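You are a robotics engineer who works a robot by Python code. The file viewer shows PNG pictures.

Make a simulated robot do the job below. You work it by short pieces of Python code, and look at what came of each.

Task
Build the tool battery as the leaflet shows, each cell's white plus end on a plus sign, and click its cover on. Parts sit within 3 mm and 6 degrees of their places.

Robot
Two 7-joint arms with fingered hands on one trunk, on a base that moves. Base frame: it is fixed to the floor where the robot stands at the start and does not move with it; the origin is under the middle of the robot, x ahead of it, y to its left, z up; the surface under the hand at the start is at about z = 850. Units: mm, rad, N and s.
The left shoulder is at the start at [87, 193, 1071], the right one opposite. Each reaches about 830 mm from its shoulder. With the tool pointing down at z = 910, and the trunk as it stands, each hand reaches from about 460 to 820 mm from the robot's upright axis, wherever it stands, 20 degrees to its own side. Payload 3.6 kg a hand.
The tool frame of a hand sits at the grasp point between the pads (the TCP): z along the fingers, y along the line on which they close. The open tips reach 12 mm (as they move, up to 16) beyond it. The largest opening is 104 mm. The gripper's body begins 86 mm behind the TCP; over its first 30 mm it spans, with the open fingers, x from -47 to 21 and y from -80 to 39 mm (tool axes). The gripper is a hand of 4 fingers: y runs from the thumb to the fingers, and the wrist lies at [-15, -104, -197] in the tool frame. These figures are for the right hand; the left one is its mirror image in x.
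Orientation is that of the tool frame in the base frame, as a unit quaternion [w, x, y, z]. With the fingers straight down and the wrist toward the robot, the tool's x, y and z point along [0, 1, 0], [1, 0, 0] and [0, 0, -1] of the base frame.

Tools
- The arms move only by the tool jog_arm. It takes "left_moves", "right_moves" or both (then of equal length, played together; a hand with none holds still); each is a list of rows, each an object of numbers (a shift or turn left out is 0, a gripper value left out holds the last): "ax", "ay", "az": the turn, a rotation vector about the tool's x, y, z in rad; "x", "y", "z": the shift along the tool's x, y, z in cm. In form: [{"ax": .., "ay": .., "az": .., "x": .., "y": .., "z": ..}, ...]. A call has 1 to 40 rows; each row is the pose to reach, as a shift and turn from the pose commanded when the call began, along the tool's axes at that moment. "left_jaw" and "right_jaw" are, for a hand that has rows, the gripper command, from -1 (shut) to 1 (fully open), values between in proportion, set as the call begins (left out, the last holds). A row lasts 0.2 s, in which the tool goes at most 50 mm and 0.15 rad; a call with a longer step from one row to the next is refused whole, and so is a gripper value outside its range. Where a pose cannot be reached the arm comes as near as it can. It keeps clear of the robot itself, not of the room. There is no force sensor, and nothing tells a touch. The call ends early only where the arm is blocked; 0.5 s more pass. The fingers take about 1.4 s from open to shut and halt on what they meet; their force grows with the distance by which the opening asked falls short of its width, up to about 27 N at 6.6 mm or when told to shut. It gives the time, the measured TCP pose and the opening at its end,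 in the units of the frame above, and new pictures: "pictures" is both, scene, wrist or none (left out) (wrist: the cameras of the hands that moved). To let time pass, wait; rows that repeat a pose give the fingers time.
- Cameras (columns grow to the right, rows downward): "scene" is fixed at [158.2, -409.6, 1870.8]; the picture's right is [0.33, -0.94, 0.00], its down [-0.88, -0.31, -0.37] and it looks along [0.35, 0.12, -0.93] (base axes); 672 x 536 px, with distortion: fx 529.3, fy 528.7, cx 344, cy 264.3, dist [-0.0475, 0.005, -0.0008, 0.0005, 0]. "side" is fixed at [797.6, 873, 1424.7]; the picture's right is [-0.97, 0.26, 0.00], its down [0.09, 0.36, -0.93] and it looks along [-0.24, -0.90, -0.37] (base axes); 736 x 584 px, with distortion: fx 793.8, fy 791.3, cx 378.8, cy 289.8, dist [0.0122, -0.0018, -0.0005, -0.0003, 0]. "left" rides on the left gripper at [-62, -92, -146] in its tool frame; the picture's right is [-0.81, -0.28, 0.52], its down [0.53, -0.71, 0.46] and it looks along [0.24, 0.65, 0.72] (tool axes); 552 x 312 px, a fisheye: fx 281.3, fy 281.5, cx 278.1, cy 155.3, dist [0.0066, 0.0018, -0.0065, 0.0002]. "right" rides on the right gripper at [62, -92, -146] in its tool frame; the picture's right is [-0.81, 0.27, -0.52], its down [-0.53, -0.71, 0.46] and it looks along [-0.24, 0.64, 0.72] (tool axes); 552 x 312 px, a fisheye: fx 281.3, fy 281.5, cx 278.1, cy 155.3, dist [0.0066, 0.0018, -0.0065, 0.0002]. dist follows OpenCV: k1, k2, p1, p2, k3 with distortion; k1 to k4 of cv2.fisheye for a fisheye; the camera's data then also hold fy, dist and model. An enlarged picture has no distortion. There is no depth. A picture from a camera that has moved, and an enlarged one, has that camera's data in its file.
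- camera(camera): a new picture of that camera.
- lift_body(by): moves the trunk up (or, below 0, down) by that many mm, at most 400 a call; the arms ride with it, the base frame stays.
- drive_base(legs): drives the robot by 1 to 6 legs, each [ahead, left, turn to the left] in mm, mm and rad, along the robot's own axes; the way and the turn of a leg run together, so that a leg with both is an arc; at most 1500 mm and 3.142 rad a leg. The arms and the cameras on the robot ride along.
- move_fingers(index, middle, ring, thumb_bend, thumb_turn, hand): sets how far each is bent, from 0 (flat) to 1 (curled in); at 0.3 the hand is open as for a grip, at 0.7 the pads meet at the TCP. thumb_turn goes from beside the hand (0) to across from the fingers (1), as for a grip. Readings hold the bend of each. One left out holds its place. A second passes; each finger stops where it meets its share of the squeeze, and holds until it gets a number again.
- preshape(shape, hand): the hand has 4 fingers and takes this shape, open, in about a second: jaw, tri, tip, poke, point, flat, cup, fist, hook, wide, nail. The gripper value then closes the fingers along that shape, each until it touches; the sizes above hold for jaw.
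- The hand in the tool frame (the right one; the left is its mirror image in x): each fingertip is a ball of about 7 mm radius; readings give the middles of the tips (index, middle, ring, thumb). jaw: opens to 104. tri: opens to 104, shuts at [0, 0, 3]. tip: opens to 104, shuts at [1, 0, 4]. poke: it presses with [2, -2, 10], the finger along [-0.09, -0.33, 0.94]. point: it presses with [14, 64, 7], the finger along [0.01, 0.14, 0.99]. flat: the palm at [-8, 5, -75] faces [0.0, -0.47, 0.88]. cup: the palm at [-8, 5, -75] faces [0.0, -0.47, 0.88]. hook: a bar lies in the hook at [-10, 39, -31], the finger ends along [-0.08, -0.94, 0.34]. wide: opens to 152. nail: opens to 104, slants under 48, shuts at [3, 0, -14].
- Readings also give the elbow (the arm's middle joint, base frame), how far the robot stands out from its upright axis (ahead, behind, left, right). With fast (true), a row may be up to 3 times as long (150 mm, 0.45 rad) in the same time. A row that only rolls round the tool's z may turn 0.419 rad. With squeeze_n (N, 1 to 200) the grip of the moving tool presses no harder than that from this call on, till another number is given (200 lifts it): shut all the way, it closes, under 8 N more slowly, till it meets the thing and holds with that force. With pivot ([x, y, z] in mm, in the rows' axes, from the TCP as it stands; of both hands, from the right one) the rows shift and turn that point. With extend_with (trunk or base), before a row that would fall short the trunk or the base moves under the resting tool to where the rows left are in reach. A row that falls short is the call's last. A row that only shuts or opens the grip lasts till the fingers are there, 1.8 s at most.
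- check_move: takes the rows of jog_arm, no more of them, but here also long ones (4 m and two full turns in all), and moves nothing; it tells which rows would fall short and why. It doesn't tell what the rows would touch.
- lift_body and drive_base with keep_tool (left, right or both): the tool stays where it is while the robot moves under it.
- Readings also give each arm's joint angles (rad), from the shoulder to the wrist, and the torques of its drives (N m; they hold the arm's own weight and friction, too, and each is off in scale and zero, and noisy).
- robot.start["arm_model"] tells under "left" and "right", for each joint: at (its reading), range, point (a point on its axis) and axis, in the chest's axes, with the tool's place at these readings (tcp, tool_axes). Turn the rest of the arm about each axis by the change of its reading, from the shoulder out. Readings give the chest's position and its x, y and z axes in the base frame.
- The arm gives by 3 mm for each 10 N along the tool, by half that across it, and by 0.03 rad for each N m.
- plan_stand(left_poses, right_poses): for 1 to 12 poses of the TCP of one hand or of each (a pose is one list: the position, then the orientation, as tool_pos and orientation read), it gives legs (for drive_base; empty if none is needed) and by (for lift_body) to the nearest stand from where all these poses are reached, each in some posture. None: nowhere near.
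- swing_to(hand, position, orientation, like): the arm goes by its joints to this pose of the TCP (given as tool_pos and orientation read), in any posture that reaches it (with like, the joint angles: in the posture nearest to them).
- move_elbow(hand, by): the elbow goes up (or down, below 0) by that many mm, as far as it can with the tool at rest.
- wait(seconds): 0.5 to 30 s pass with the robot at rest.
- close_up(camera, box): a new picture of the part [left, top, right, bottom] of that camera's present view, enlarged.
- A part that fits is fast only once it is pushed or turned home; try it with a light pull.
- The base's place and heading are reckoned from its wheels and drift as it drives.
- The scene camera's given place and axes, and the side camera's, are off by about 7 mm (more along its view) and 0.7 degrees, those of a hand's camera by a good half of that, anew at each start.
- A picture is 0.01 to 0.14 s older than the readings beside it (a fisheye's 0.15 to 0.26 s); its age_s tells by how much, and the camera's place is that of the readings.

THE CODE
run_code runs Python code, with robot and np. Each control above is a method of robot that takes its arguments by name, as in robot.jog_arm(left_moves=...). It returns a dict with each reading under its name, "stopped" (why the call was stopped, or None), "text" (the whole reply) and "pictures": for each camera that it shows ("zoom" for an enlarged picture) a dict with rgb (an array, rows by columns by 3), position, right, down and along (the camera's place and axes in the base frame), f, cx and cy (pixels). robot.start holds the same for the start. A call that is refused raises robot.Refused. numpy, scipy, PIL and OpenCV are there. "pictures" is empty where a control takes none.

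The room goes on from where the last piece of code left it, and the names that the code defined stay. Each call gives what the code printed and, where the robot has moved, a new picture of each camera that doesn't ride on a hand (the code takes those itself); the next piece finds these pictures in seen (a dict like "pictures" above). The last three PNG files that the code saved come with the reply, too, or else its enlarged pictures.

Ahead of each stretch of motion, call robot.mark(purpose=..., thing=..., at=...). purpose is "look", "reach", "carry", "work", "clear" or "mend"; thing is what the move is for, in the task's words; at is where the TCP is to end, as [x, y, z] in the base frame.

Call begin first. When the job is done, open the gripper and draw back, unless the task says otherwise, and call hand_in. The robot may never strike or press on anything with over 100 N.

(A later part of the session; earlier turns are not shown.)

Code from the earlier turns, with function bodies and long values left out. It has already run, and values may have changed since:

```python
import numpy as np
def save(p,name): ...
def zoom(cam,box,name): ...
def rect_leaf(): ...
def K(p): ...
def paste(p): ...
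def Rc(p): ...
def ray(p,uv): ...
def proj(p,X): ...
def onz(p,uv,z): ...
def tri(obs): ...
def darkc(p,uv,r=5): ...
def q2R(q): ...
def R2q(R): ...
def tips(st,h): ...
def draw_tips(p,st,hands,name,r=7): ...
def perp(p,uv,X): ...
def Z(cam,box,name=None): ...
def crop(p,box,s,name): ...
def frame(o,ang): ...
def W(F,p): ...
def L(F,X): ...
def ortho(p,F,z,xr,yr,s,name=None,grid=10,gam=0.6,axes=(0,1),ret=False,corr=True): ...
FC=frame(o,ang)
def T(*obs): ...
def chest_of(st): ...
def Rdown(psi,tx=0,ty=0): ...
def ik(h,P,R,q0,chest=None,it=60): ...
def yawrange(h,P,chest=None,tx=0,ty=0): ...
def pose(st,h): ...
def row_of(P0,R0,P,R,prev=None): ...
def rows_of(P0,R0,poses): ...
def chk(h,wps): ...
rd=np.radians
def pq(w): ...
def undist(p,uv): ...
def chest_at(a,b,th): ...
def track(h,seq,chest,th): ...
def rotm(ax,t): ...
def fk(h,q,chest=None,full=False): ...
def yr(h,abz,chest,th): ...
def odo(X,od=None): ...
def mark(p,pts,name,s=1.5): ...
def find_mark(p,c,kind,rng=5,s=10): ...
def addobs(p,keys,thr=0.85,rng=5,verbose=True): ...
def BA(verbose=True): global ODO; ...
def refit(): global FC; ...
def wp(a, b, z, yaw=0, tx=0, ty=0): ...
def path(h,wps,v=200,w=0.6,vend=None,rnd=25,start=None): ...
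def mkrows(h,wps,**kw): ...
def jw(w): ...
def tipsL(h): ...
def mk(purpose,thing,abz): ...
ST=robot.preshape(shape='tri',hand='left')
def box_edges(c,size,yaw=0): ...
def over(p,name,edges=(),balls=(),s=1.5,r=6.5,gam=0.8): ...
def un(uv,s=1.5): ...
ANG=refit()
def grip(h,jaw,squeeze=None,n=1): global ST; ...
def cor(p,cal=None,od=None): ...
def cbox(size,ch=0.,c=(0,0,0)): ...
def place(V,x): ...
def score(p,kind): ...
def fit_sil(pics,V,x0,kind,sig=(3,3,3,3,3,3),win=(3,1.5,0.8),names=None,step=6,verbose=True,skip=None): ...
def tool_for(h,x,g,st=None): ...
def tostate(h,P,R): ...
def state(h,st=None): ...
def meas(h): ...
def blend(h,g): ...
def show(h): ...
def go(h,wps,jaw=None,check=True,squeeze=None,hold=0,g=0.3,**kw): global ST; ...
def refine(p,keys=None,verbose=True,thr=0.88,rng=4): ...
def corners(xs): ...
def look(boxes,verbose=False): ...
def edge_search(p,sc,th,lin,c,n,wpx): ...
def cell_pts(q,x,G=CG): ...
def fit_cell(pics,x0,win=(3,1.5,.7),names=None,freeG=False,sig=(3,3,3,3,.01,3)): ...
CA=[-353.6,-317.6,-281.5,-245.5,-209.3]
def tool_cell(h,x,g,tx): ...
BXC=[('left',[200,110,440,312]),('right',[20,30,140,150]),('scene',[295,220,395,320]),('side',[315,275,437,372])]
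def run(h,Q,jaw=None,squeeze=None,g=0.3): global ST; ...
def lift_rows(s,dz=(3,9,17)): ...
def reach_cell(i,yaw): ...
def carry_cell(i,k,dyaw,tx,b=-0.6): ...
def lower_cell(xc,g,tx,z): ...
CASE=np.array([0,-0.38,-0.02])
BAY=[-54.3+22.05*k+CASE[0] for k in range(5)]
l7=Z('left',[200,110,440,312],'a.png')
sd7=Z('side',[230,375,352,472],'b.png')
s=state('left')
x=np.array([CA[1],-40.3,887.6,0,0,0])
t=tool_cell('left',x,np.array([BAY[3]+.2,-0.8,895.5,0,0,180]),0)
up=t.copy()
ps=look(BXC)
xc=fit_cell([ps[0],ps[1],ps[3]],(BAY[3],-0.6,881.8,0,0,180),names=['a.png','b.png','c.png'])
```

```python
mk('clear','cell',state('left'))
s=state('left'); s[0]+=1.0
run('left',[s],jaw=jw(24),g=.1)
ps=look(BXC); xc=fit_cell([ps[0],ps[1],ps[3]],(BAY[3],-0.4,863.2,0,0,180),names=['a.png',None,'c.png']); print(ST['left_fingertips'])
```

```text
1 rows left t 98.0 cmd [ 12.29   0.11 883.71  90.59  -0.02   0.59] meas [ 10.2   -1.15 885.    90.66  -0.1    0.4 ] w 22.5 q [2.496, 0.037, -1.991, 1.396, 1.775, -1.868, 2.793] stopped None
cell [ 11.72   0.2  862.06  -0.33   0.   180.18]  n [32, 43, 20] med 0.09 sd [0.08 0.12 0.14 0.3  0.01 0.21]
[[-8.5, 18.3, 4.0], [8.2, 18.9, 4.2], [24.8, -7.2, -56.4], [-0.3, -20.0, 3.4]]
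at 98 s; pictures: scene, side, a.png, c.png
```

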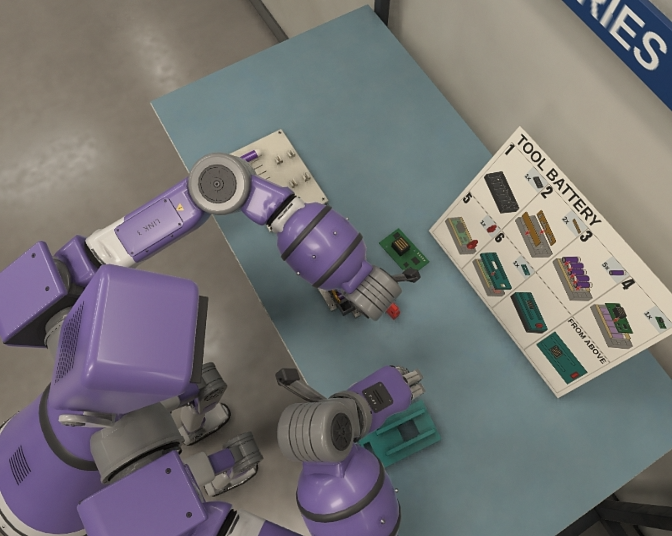

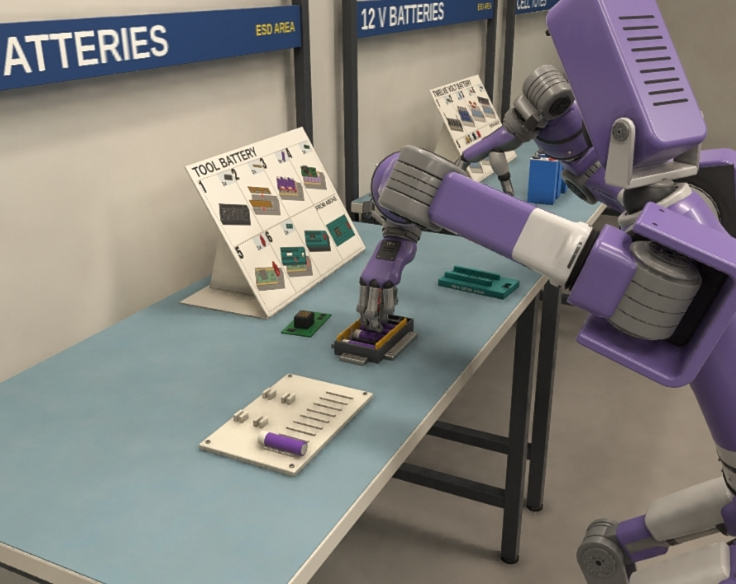

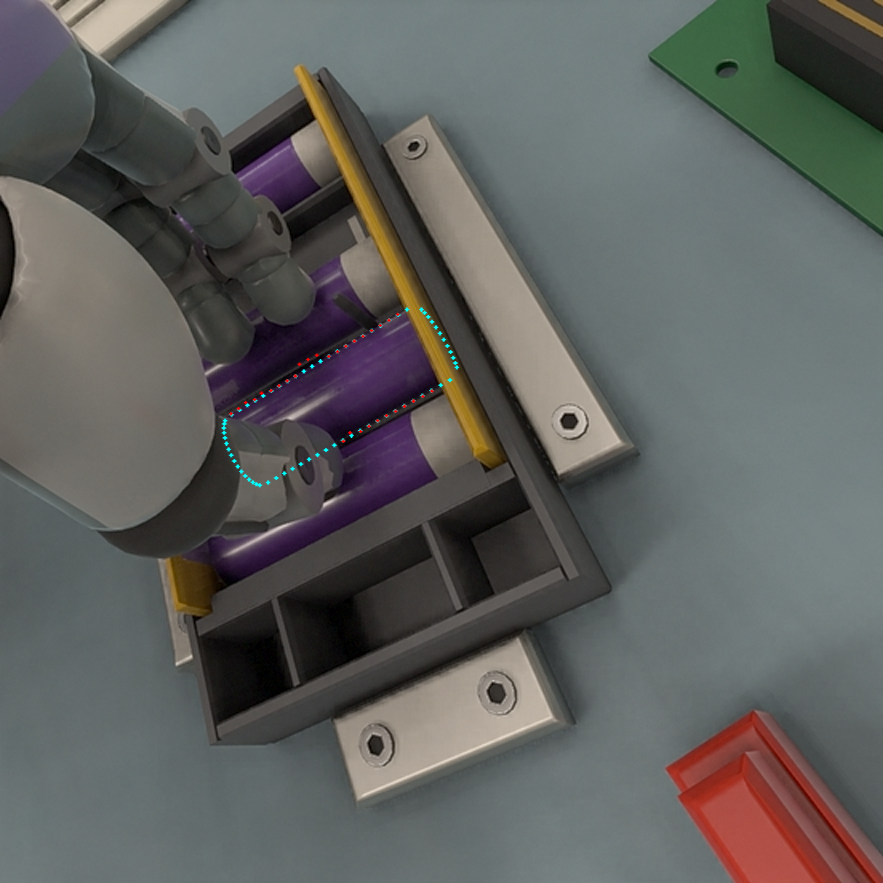

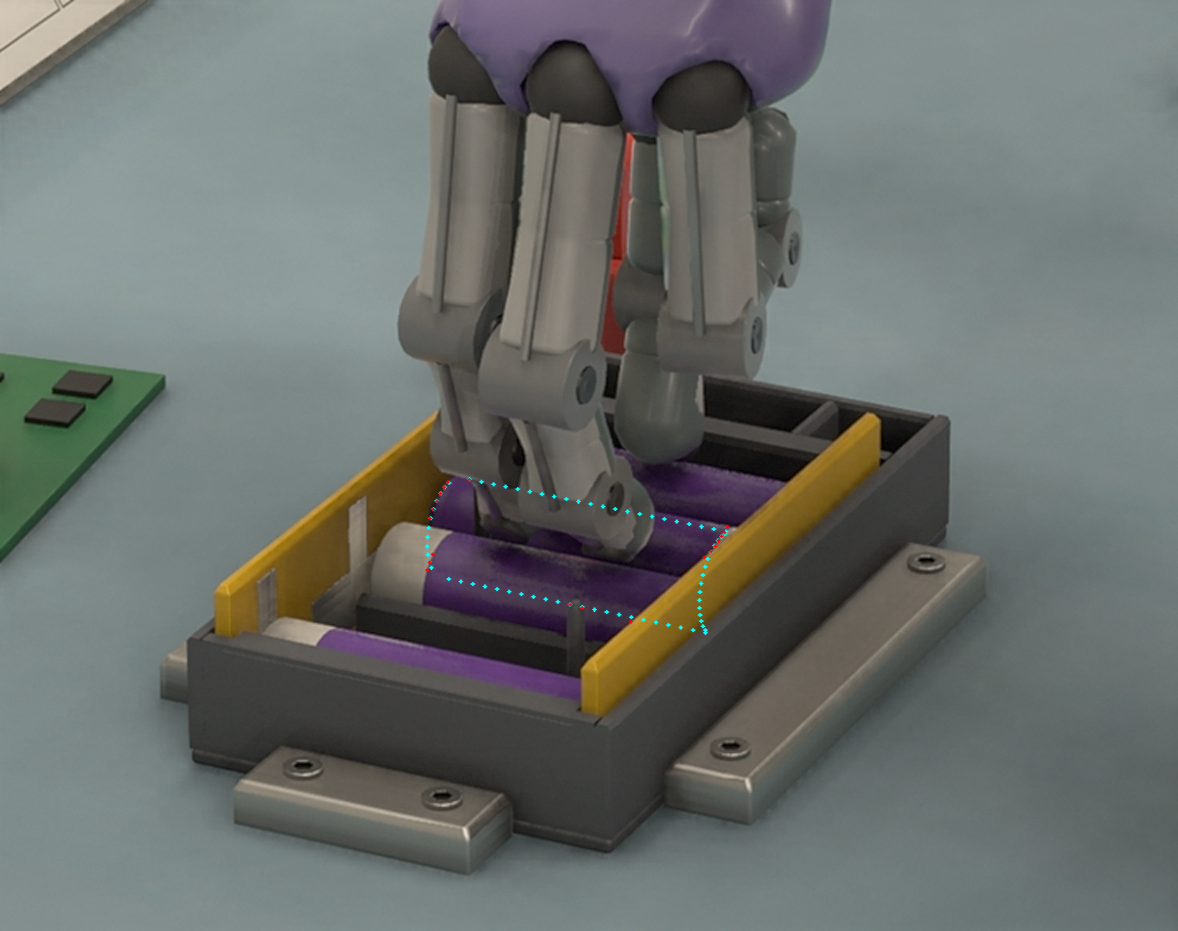

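```python
reach_cell(0,90)
print(tipsL('left'))
sd7=Z('side',[230,375,352,472]); refine(sd7,thr=.78); over(sd7,'a.png',[],tips(ST,'left')[[0,1,3]])
grip('left',-1,6); print(tipsL('left'))
l7=Z('left',[200,110,440,312],'b.png'); s=look([('scene',[295,225,395,325])],True)[0]; save(s,'c.png')
```

```text
17 rows left t 101.7 cmd [-354.6  -39.8  870.    90.     0.     0. ] meas [-354.06  -40.62  869.9    89.93    0.15    0.07] w 22.5 q [2.639, 1.103, -2.166, 1.915, 1.232, -1.78, 2.299] stopped None
[[-372.34  -32.1   865.84]
 [-372.96  -48.8   865.66]
 [-346.73  -65.16  925.75]
 [-334.05  -40.35  866.55]]
side 1 marks shift [ 0.03 -0.07 -0.02] rot [-0. -0.  0.] case None rms 0.00
left t 102.4 cmd [-354.44  -40.05  869.97   89.98    0.04    0.02] meas [-353.63  -41.44  870.5    89.93    0.15    0.07] w 10.1 q [2.641, 1.103, -2.166, 1.915, 1.234, -1.782, 2.297] stopped None
[[-10.2, 12.7, 5.1], [9.3, 13.0, 4.9], [24.6, -7.5, -55.8], [0.1, -16.6, 4.4]]
[[-366.31  -31.23  865.36]
 [-366.63  -50.73  865.58]
 [-346.3   -65.98  926.35]
 [-337.02  -41.56  866.14]]
scene 9 marks shift [-0.1   0.1  -0.33] rot [ 0.01 -0.18  0.02] case None rms 0.05
at 102 s; pictures: scene, side, a.png, b.png, c.png
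```

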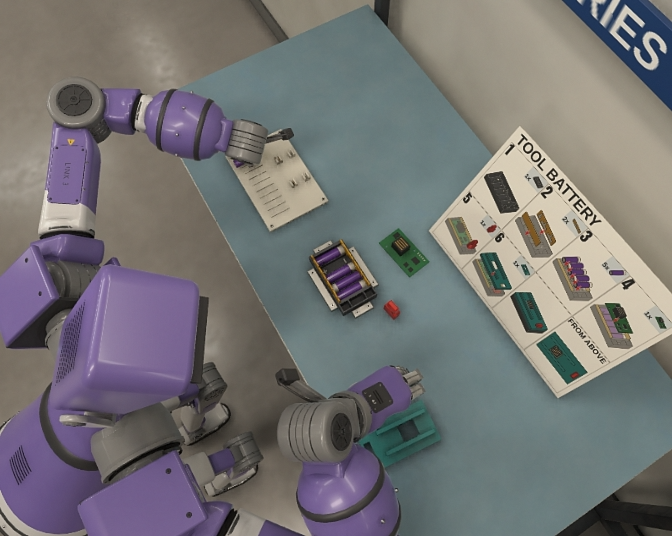

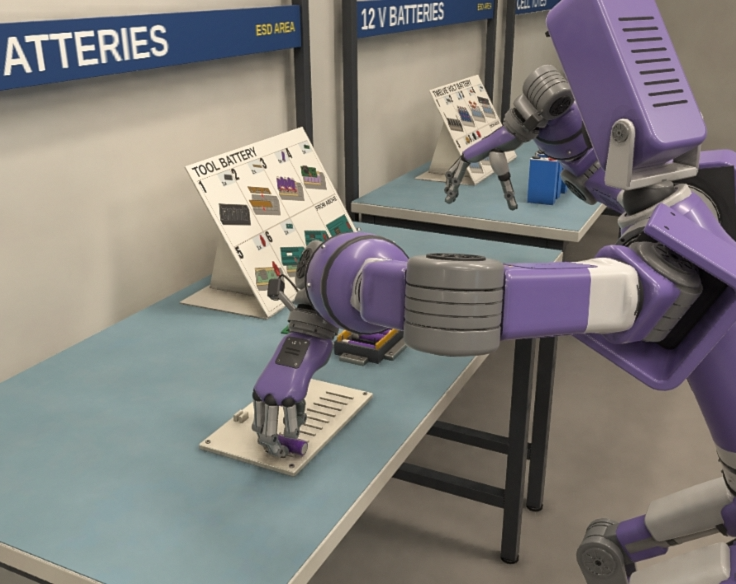

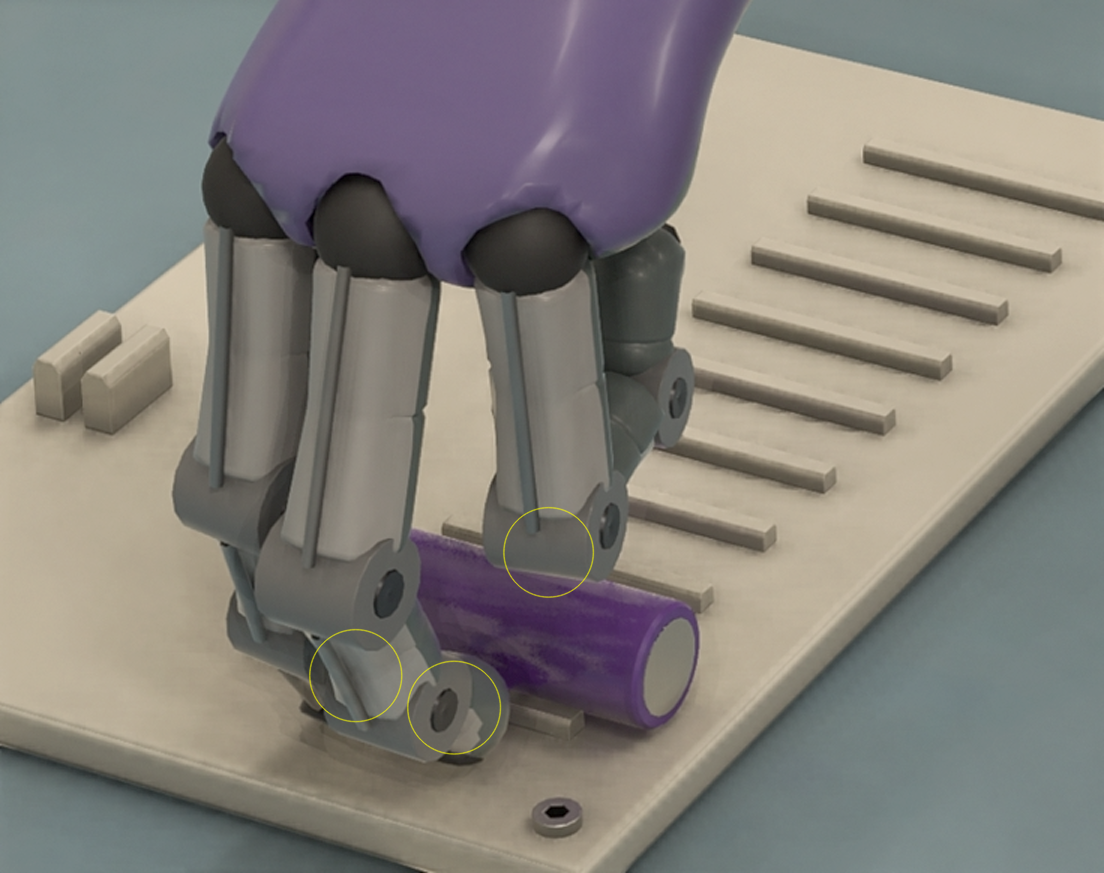

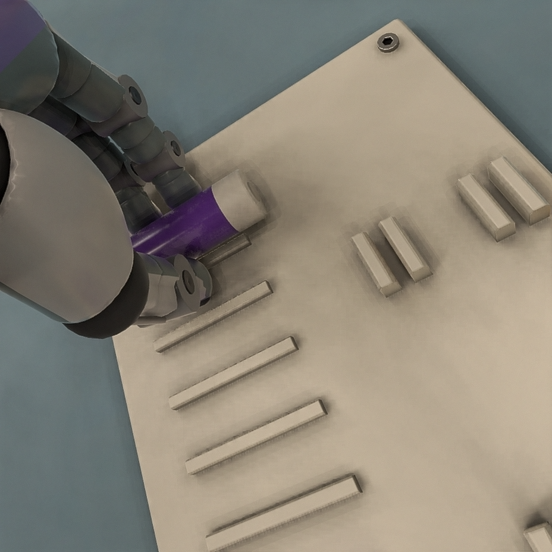

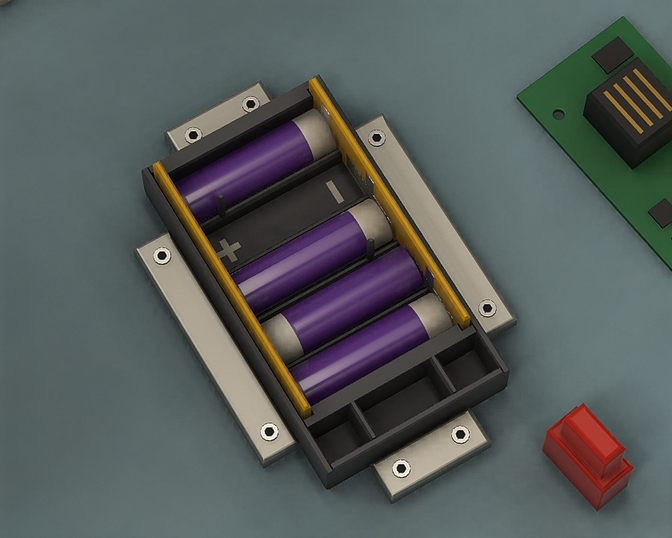

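```python
mk('carry','cell',(BAY[1],0,898))
s=state('left')
run('left',lift_rows(s,(1,2,5,12,20)),g=.1); print(ST['left_fingertips'])
l7=Z('left',[200,110,440,312]); refine(l7); sd7=Z('side',[230,375,352,472]); refine(sd7,thr=.78)
xc=fit_cell([l7,sd7],(CA[0],-39.8,888,0,0,0))
if ST['left_grip_width']>10 and abs(xc[2]-888)<1.8:
    s=state('left'); x=np.array([CA[0]+.5,-39.6,xc[2],0,0,0])
    t=tool_cell('left',x,np.array([BAY[1]+.2,-0.8,895.5,0,0,-180]),0); mk('carry','cell',t); up=t.copy(); up[2]+=15; print(t)
    go('left',[(s[0]+20,s[1]+3,910,80,0,0),up,t],rnd=18,v=150,w=.68)
    ps=look(BXC,True)
    xc=fit_cell(ps,(BAY[1],-0.8,895.5,0,0,-180),names=['a.png','b.png',None,'c.png'])
```

```text
5 rows left t 103.8 cmd [-354.44  -40.05  889.97   89.98    0.04    0.02] meas [-355.16  -41.03  889.2    89.93    0.15    0.07] w 12.9 q [2.67, 1.11, -2.14, 1.913, 1.253, -1.822, 2.269] stopped None
[[-8.8, 13.3, 3.6], [9.1, 12.6, 3.9], [25.3, -4.7, -65.6], [-0.2, -16.1, 3.2]]
left 1 marks shift [-0.8  -0.48  0.43] rot [ 0. -0.  0.] case None rms 0.00
side 1 marks shift [ 0.03 -0.07 -0.02] rot [-0. -0.  0.] case None rms 0.00
cell [-353.81  -42.24  886.78    0.73    0.      2.15]  n [37, 26] med 0.07 sd [0.08 0.12 0.1  0.34 0.01 0.32]
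[-30.64  -0.26 898.62 -90.02   0.     0.03]
27 rows left t 109.7 cmd [-30.64  -0.26 898.62 -90.02   0.     0.03] meas [-30.59  -0.19 898.7  -89.85   0.03  -0.25] w 13.0 q [2.334, 0.747, -1.716, 1.649, 2.145, -1.051, -0.819] stopped None
left 4 marks shift [ 2.46 -1.2  -0.55] rot [-0.71  0.01  0.81] case None rms 0.03
right 4 marks shift [0.05 1.25 0.06] rot [ 0.13  0.2  -0.28] case None rms 0.03
scene 6 marks shift [-0.09  0.08 -0.18] rot [ 0.   -0.09 -0.03] case None rms 0.06
side 3 marks shift [-0.07 -0.08 -0.09] rot [-0.11 -0.08  0.06] case None rms 0.06
cell [ -31.76   -0.2   896.09    0.49   -0.   -178.25]  n [35, 39, 28, 19] med 0.17 sd [0.06 0.07 0.08 0.25 0.01 0.23]
at 110 s; pictures: scene, side, a.png, b.png, c.png
```

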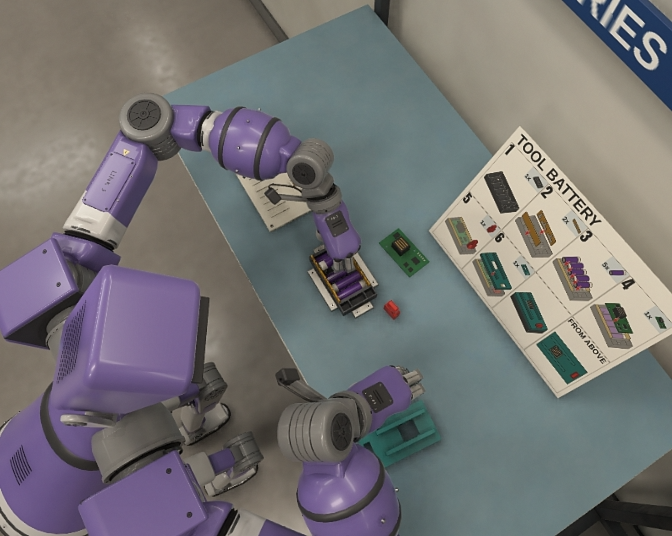

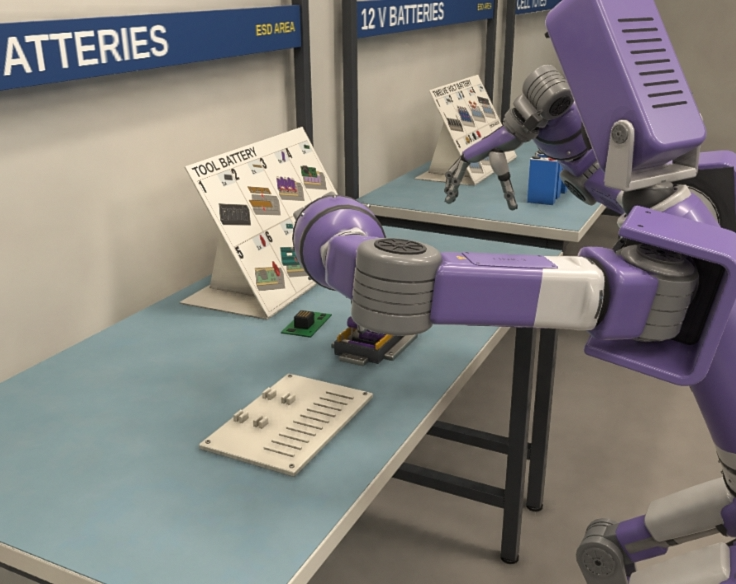

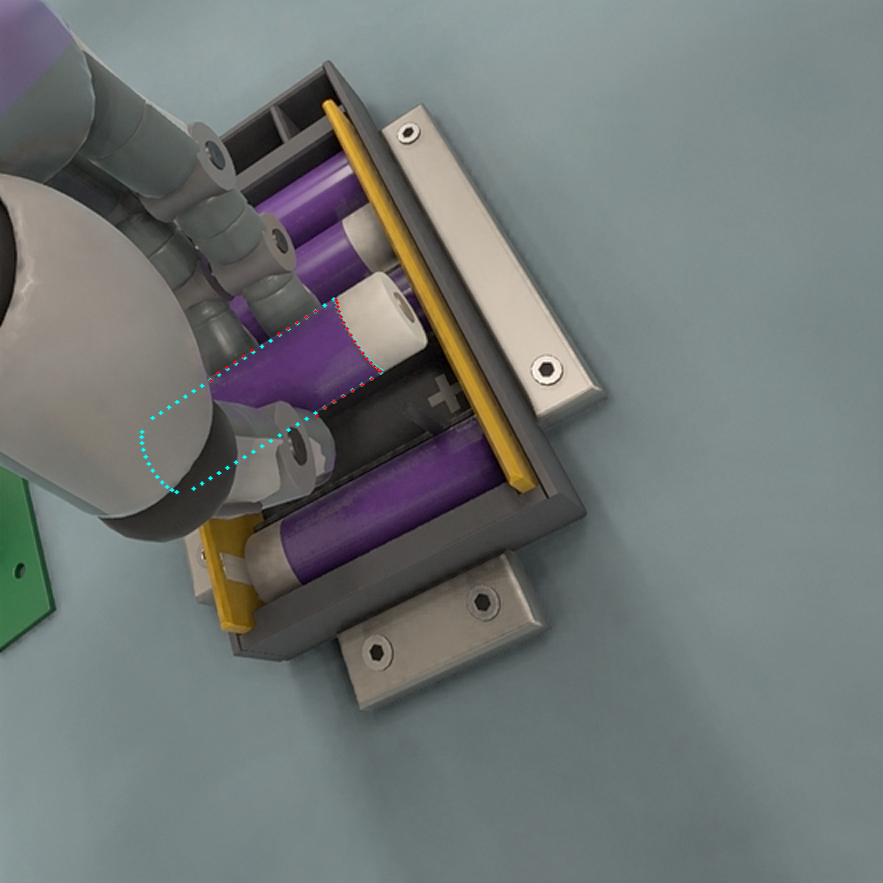

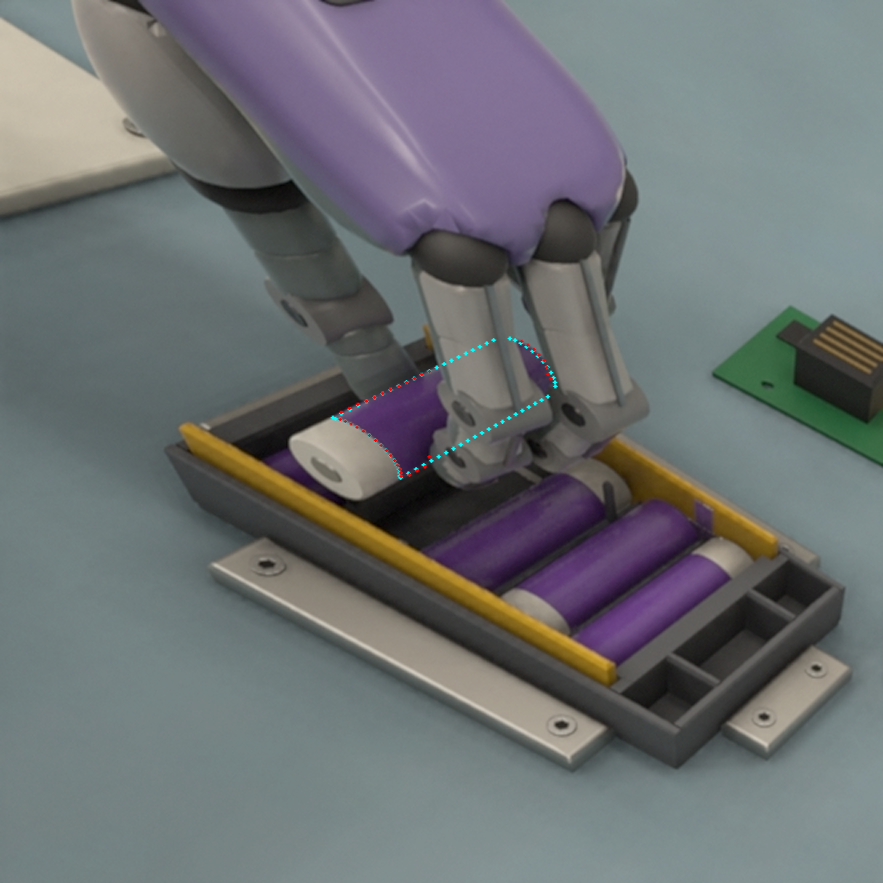

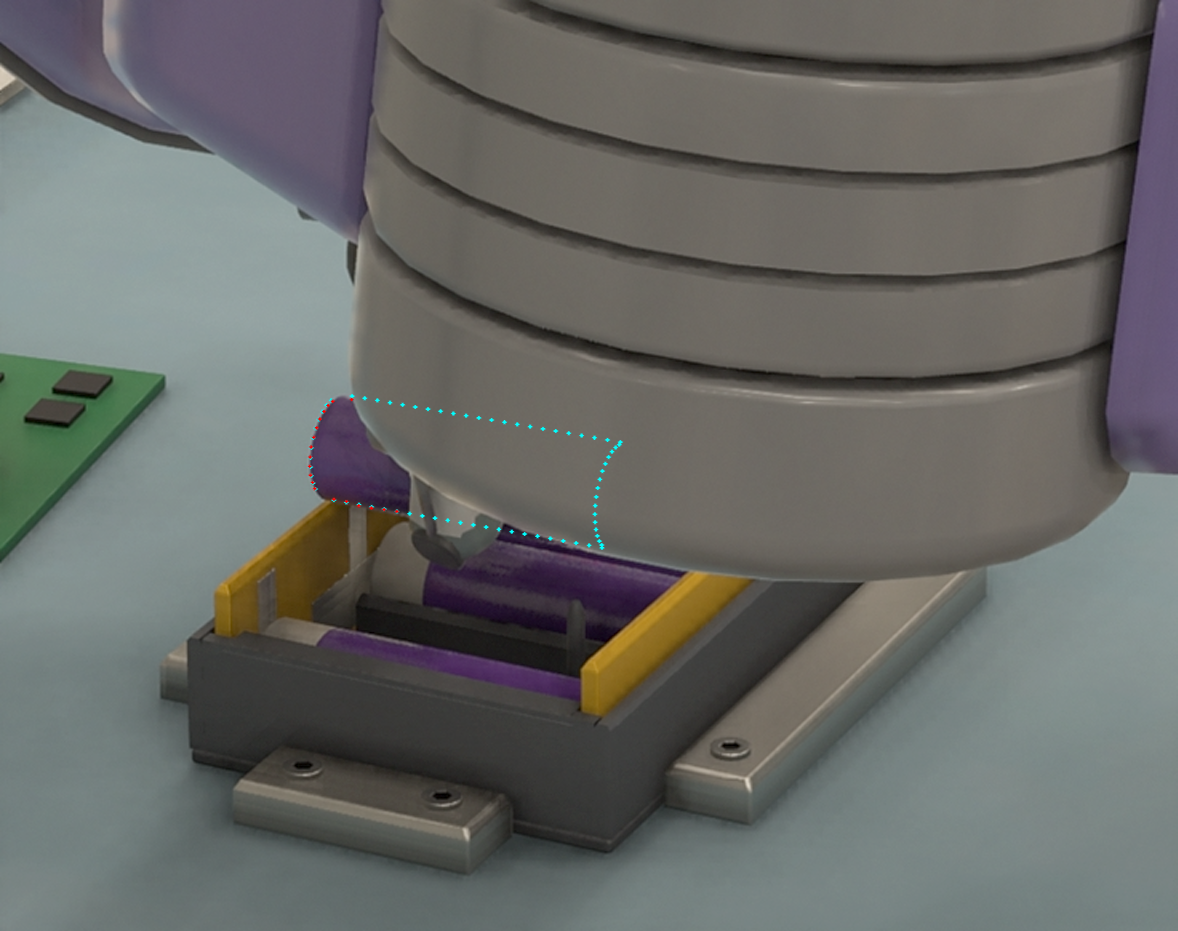

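```python
lower_cell(xc,(BAY[1]+.2,-0.9,-180),0,881.8)
ps=look(BXC[:3])
xc=fit_cell(ps,(BAY[1],-0.6,881.8,0,0,-180),names=['a.png','b.png']); print(ST['left_fingertips']); print(tipsL('left'))
```

```text
6 rows left t 111.1 cmd [-30.92  -0.99 884.35 -91.72   0.01   0.44] meas [-31.03  -0.3  884.4  -91.66   0.14   0.68] w 12.9 q [2.302, 0.745, -1.714, 1.653, 2.126, -1.04, -0.857] stopped None
cell [ -31.76   -1.44  882.39   -0.73    0.   -180.36]  n [35, 32, 30] med 0.11 sd [0.07 0.06 0.09 0.26 0.01 0.21]
[[-9.0, 13.4, 5.4], [9.1, 12.6, 3.9], [25.3, -4.1, -65.9], [-0.2, -16.1, 3.2]]
[[-17.9   -9.62 878.86]
 [-18.18   8.48 880.58]
 [-34.25  24.32 950.61]
 [-47.13   0.01 881.24]]
at 111 s; pictures: scene, side, a.png, b.png
```

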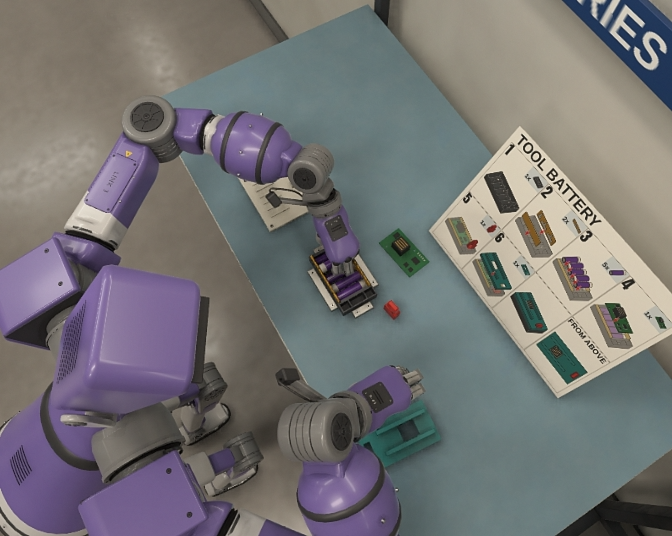

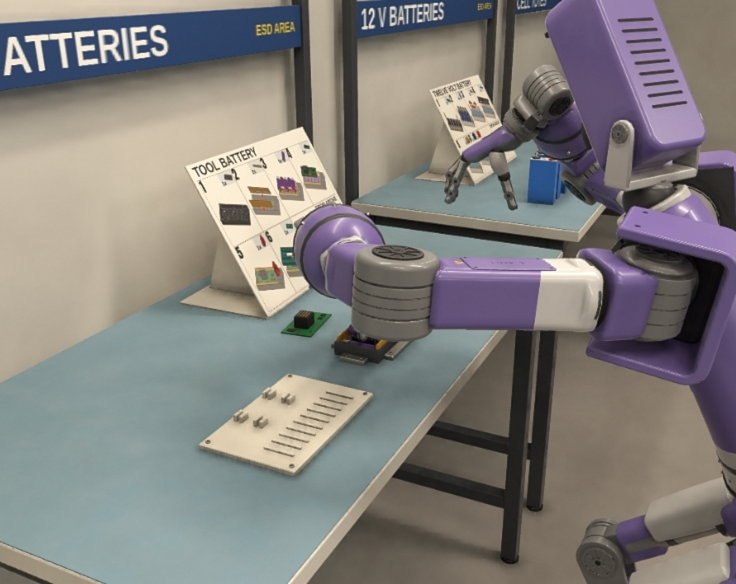

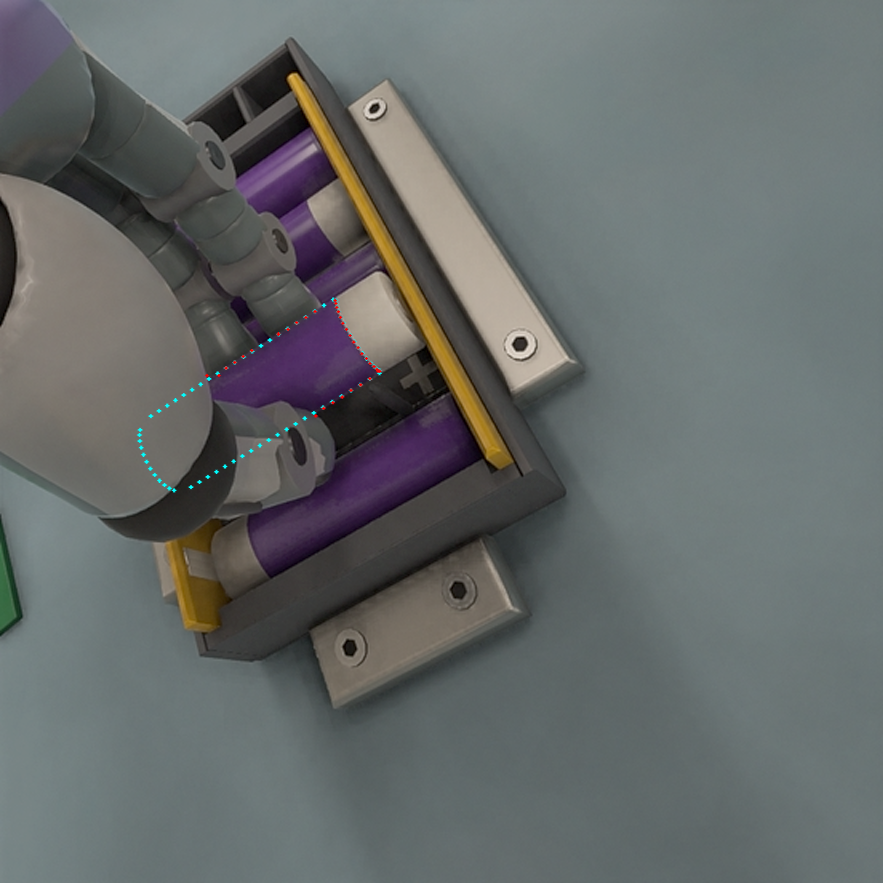

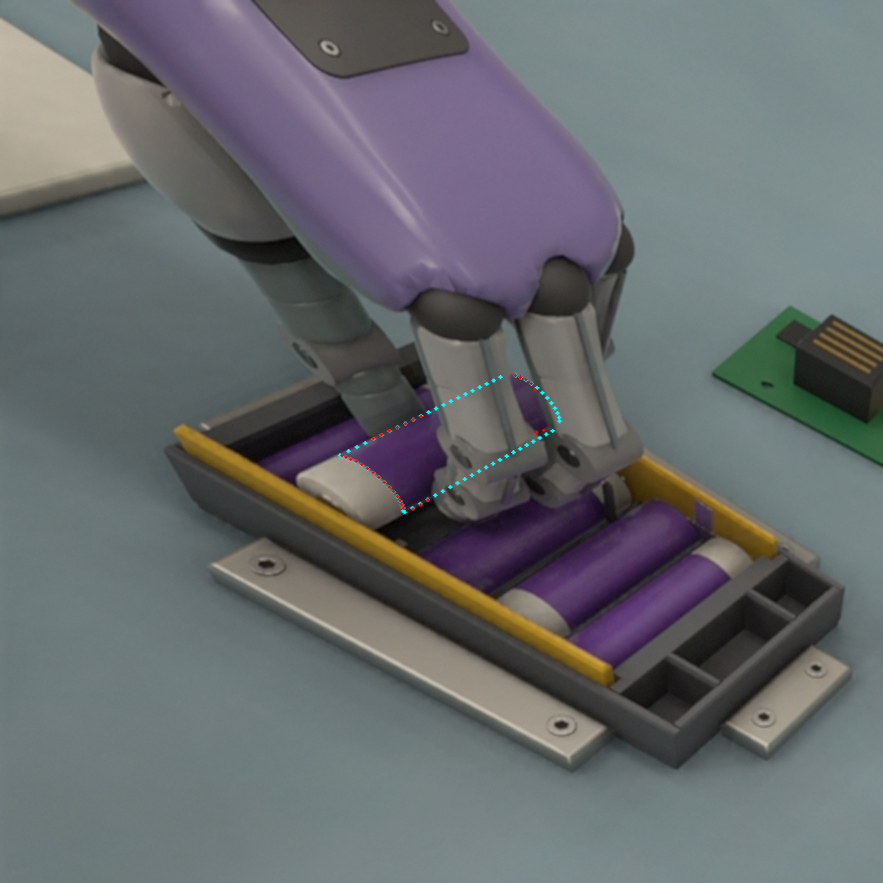

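```python
mk('clear','cell',state('left'))
grip('left',jw(24))
ps=look(BXC[:3]); xc=fit_cell(ps,(BAY[1],-0.4,863.2,0,0,-180),names=['a.png'])
sp=Z('scene',[345,215,445,325]); refine(sp); rp=Z('right',[70,20,190,140]); refine(rp); dp=Z('side',[272,275,395,373]); refine(dp,thr=.78)
VB=cbox((99,56,1.6))
xb=fit_sil([sp,rp,dp],VB,np.array([14.2,141.8,852.5,0,0,8.2]),'green',names=[None,'b.png',None][1:2] and ['b.png'])
FB=frame(W(FC,(xb[0],xb[1],0)),rd(ANG+xb[5]))
ortho(sp,FB,xb[2]+.8,(-55,55),(-33,33),10,'c.png',grid=5)
```

```text
left t 112.6 cmd [-30.94  -0.89 884.36 -91.71   0.03   0.47] meas [-31.1   -0.36 884.6  -91.66   0.14   0.68] w 21.5 q [2.302, 0.745, -1.714, 1.653, 2.126, -1.04, -0.855] stopped None
[[-9.2, 19.0, 4.1], [8.5, 19.1, 4.1], [25.2, -7.7, -55.8], [-0.5, -20.2, 3.7]]
cell [ -33.11   -0.6   863.54   -0.7     0.   -179.55]  n [37, 28, 37] med 0.09 sd [0.08 0.07 0.14 0.43 0.01 0.22]
scene 4 marks shift [-0.05  0.1  -0.02] rot [ 0.   -0.02 -0.  ] case None rms 0.03
right 3 marks shift [0.18 1.11 0.12] rot [ 0.16  0.02 -1.17] case None rms 0.04
side 3 marks shift [-0.11 -0.08 -0.23] rot [-0.12 -0.08  0.06] case None rms 0.06
fit [ 13.4  141.22 852.39   1.26  -0.73   7.51] n [100, 84, 100] med 0.13 mean 0.18 sd [0.05 0.04 0.06 0.11 0.08 0.07]
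at 113 s; pictures: scene, side, a.png, b.png, c.png
```

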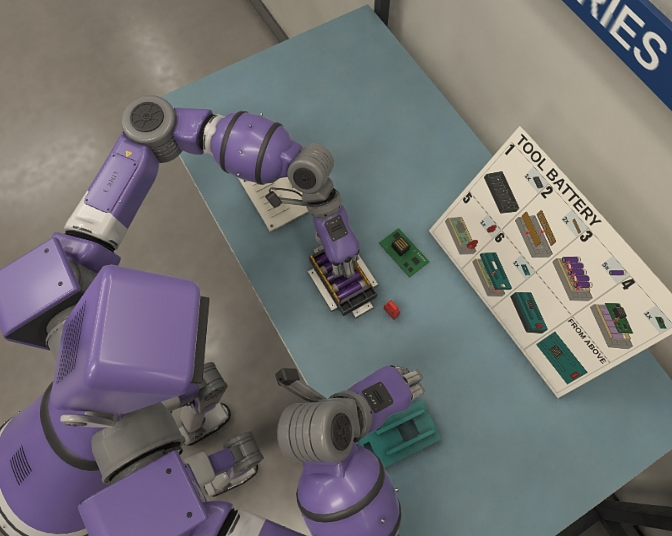

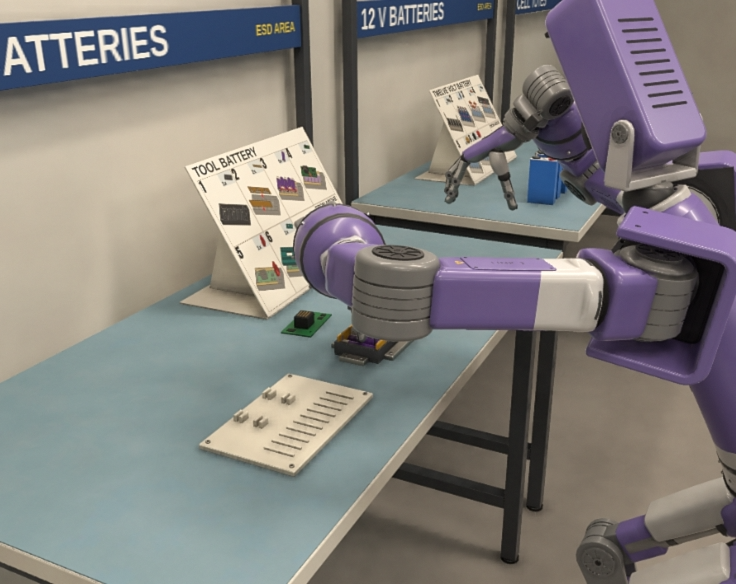

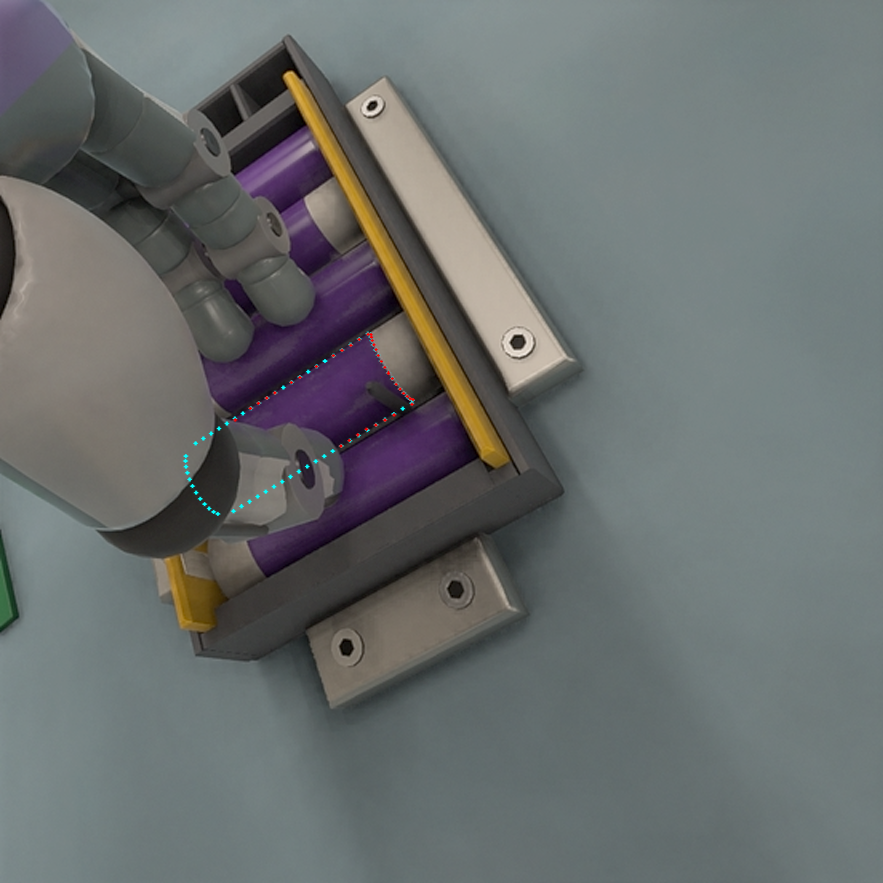

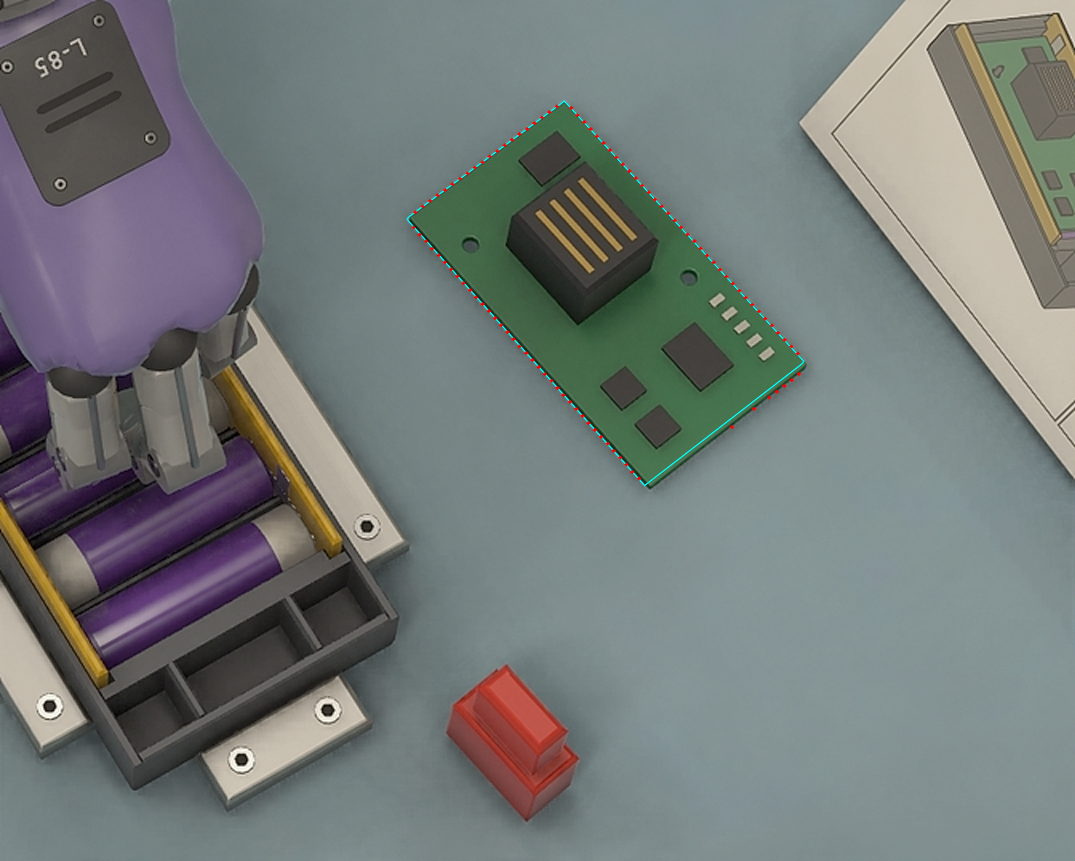

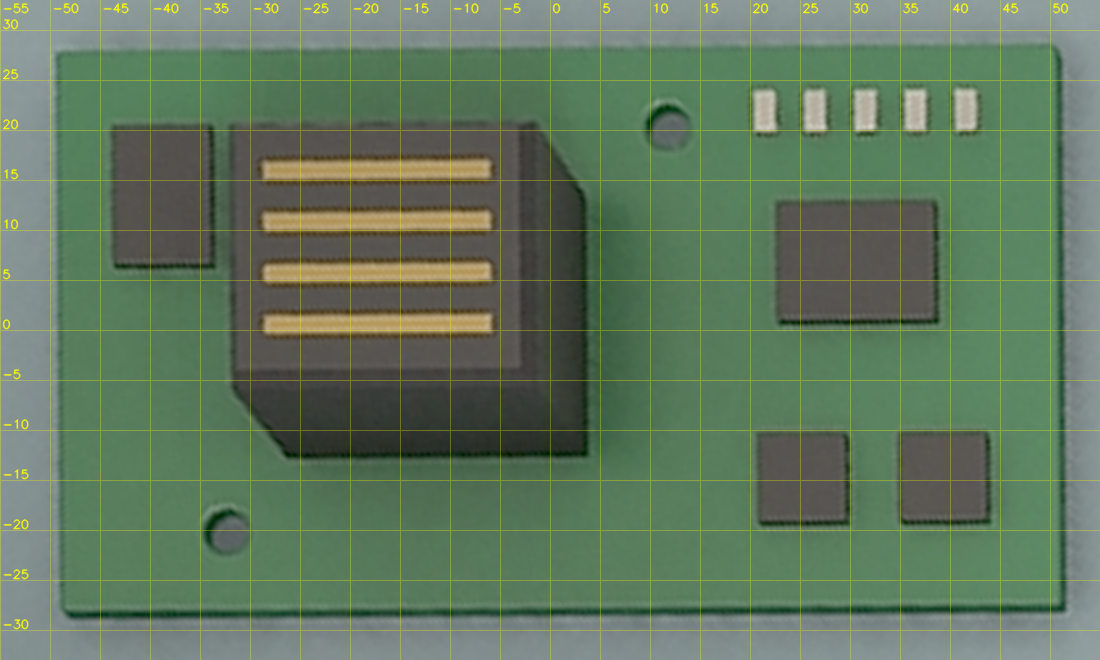

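```python
VB=cbox((100,56,2.0))
xb=fit_sil([sp,rp,dp],VB,np.array([14.0,141.4,852.4,0,0,7.9]),'green',sig=(3,3,3,.2,.2,3))
FB=frame(W(FC,(xb[0],xb[1],0)),rd(ANG+xb[5]))
ortho(sp,FB,xb[2]+1,(-55,55),(-33,33),10,'c.png',grid=5)
cc=L(FC,W(FB,(-12.2,0.5,873.5))); print(cc)
mk('reach','circuit board',cc); s=state('left')
tgt=np.array([cc[0],cc[1],873.5,xb[5],0,0])
Q,_=path('left',[(s[0],s[1],915,s[3],0,0),(tgt[0],tgt[1],915,tgt[3]),(tgt[0],tgt[1],886,tgt[3])],rnd=16,v=170,w=.7)
Q=list(Q[:-1])+[tgt+[0,0,d,0,0,0] for d in (10,4,0)]
run('left',Q,jaw=jw(38))
print(tipsL('left'))
dp=Z('side',[262,262,385,360]); over(dp,'a.png',[],tips(ST,'left')[[0,1,3]]); Z('left',[200,110,440,312],'b.png')
sc=look([('scene',[295,225,395,325])],True)[0]; save(sc,'c.png')
```

```text
fit [ 14.12 141.49 852.1    0.79  -0.21   7.79] n [114, 88, 101] med 0.13 mean 0.12 sd [0.06 0.04 0.06 0.11 0.07 0.07]
[  1.97 140.33 873.5 ]
20 rows left t 117.0 cmd [  1.97 140.33 873.5    7.79   0.     0.  ] meas [  2.75 139.88 872.2    7.77  -0.11   0.2 ] w 33.9 q [2.536, 0.258, -2.149, 1.421, 1.326, -0.984, 1.431] stopped None
[[  8.66 166.03 868.62]
 [-10.32 164.55 867.68]
 [-20.97 128.77 928.07]
 [  6.39 113.13 869.15]]
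scene 8 marks shift [-0.1   0.1  -0.33] rot [ 0.01 -0.19  0.02] case None rms 0.06
at 117 s; pictures: scene, side, a.png, b.png, c.png
```

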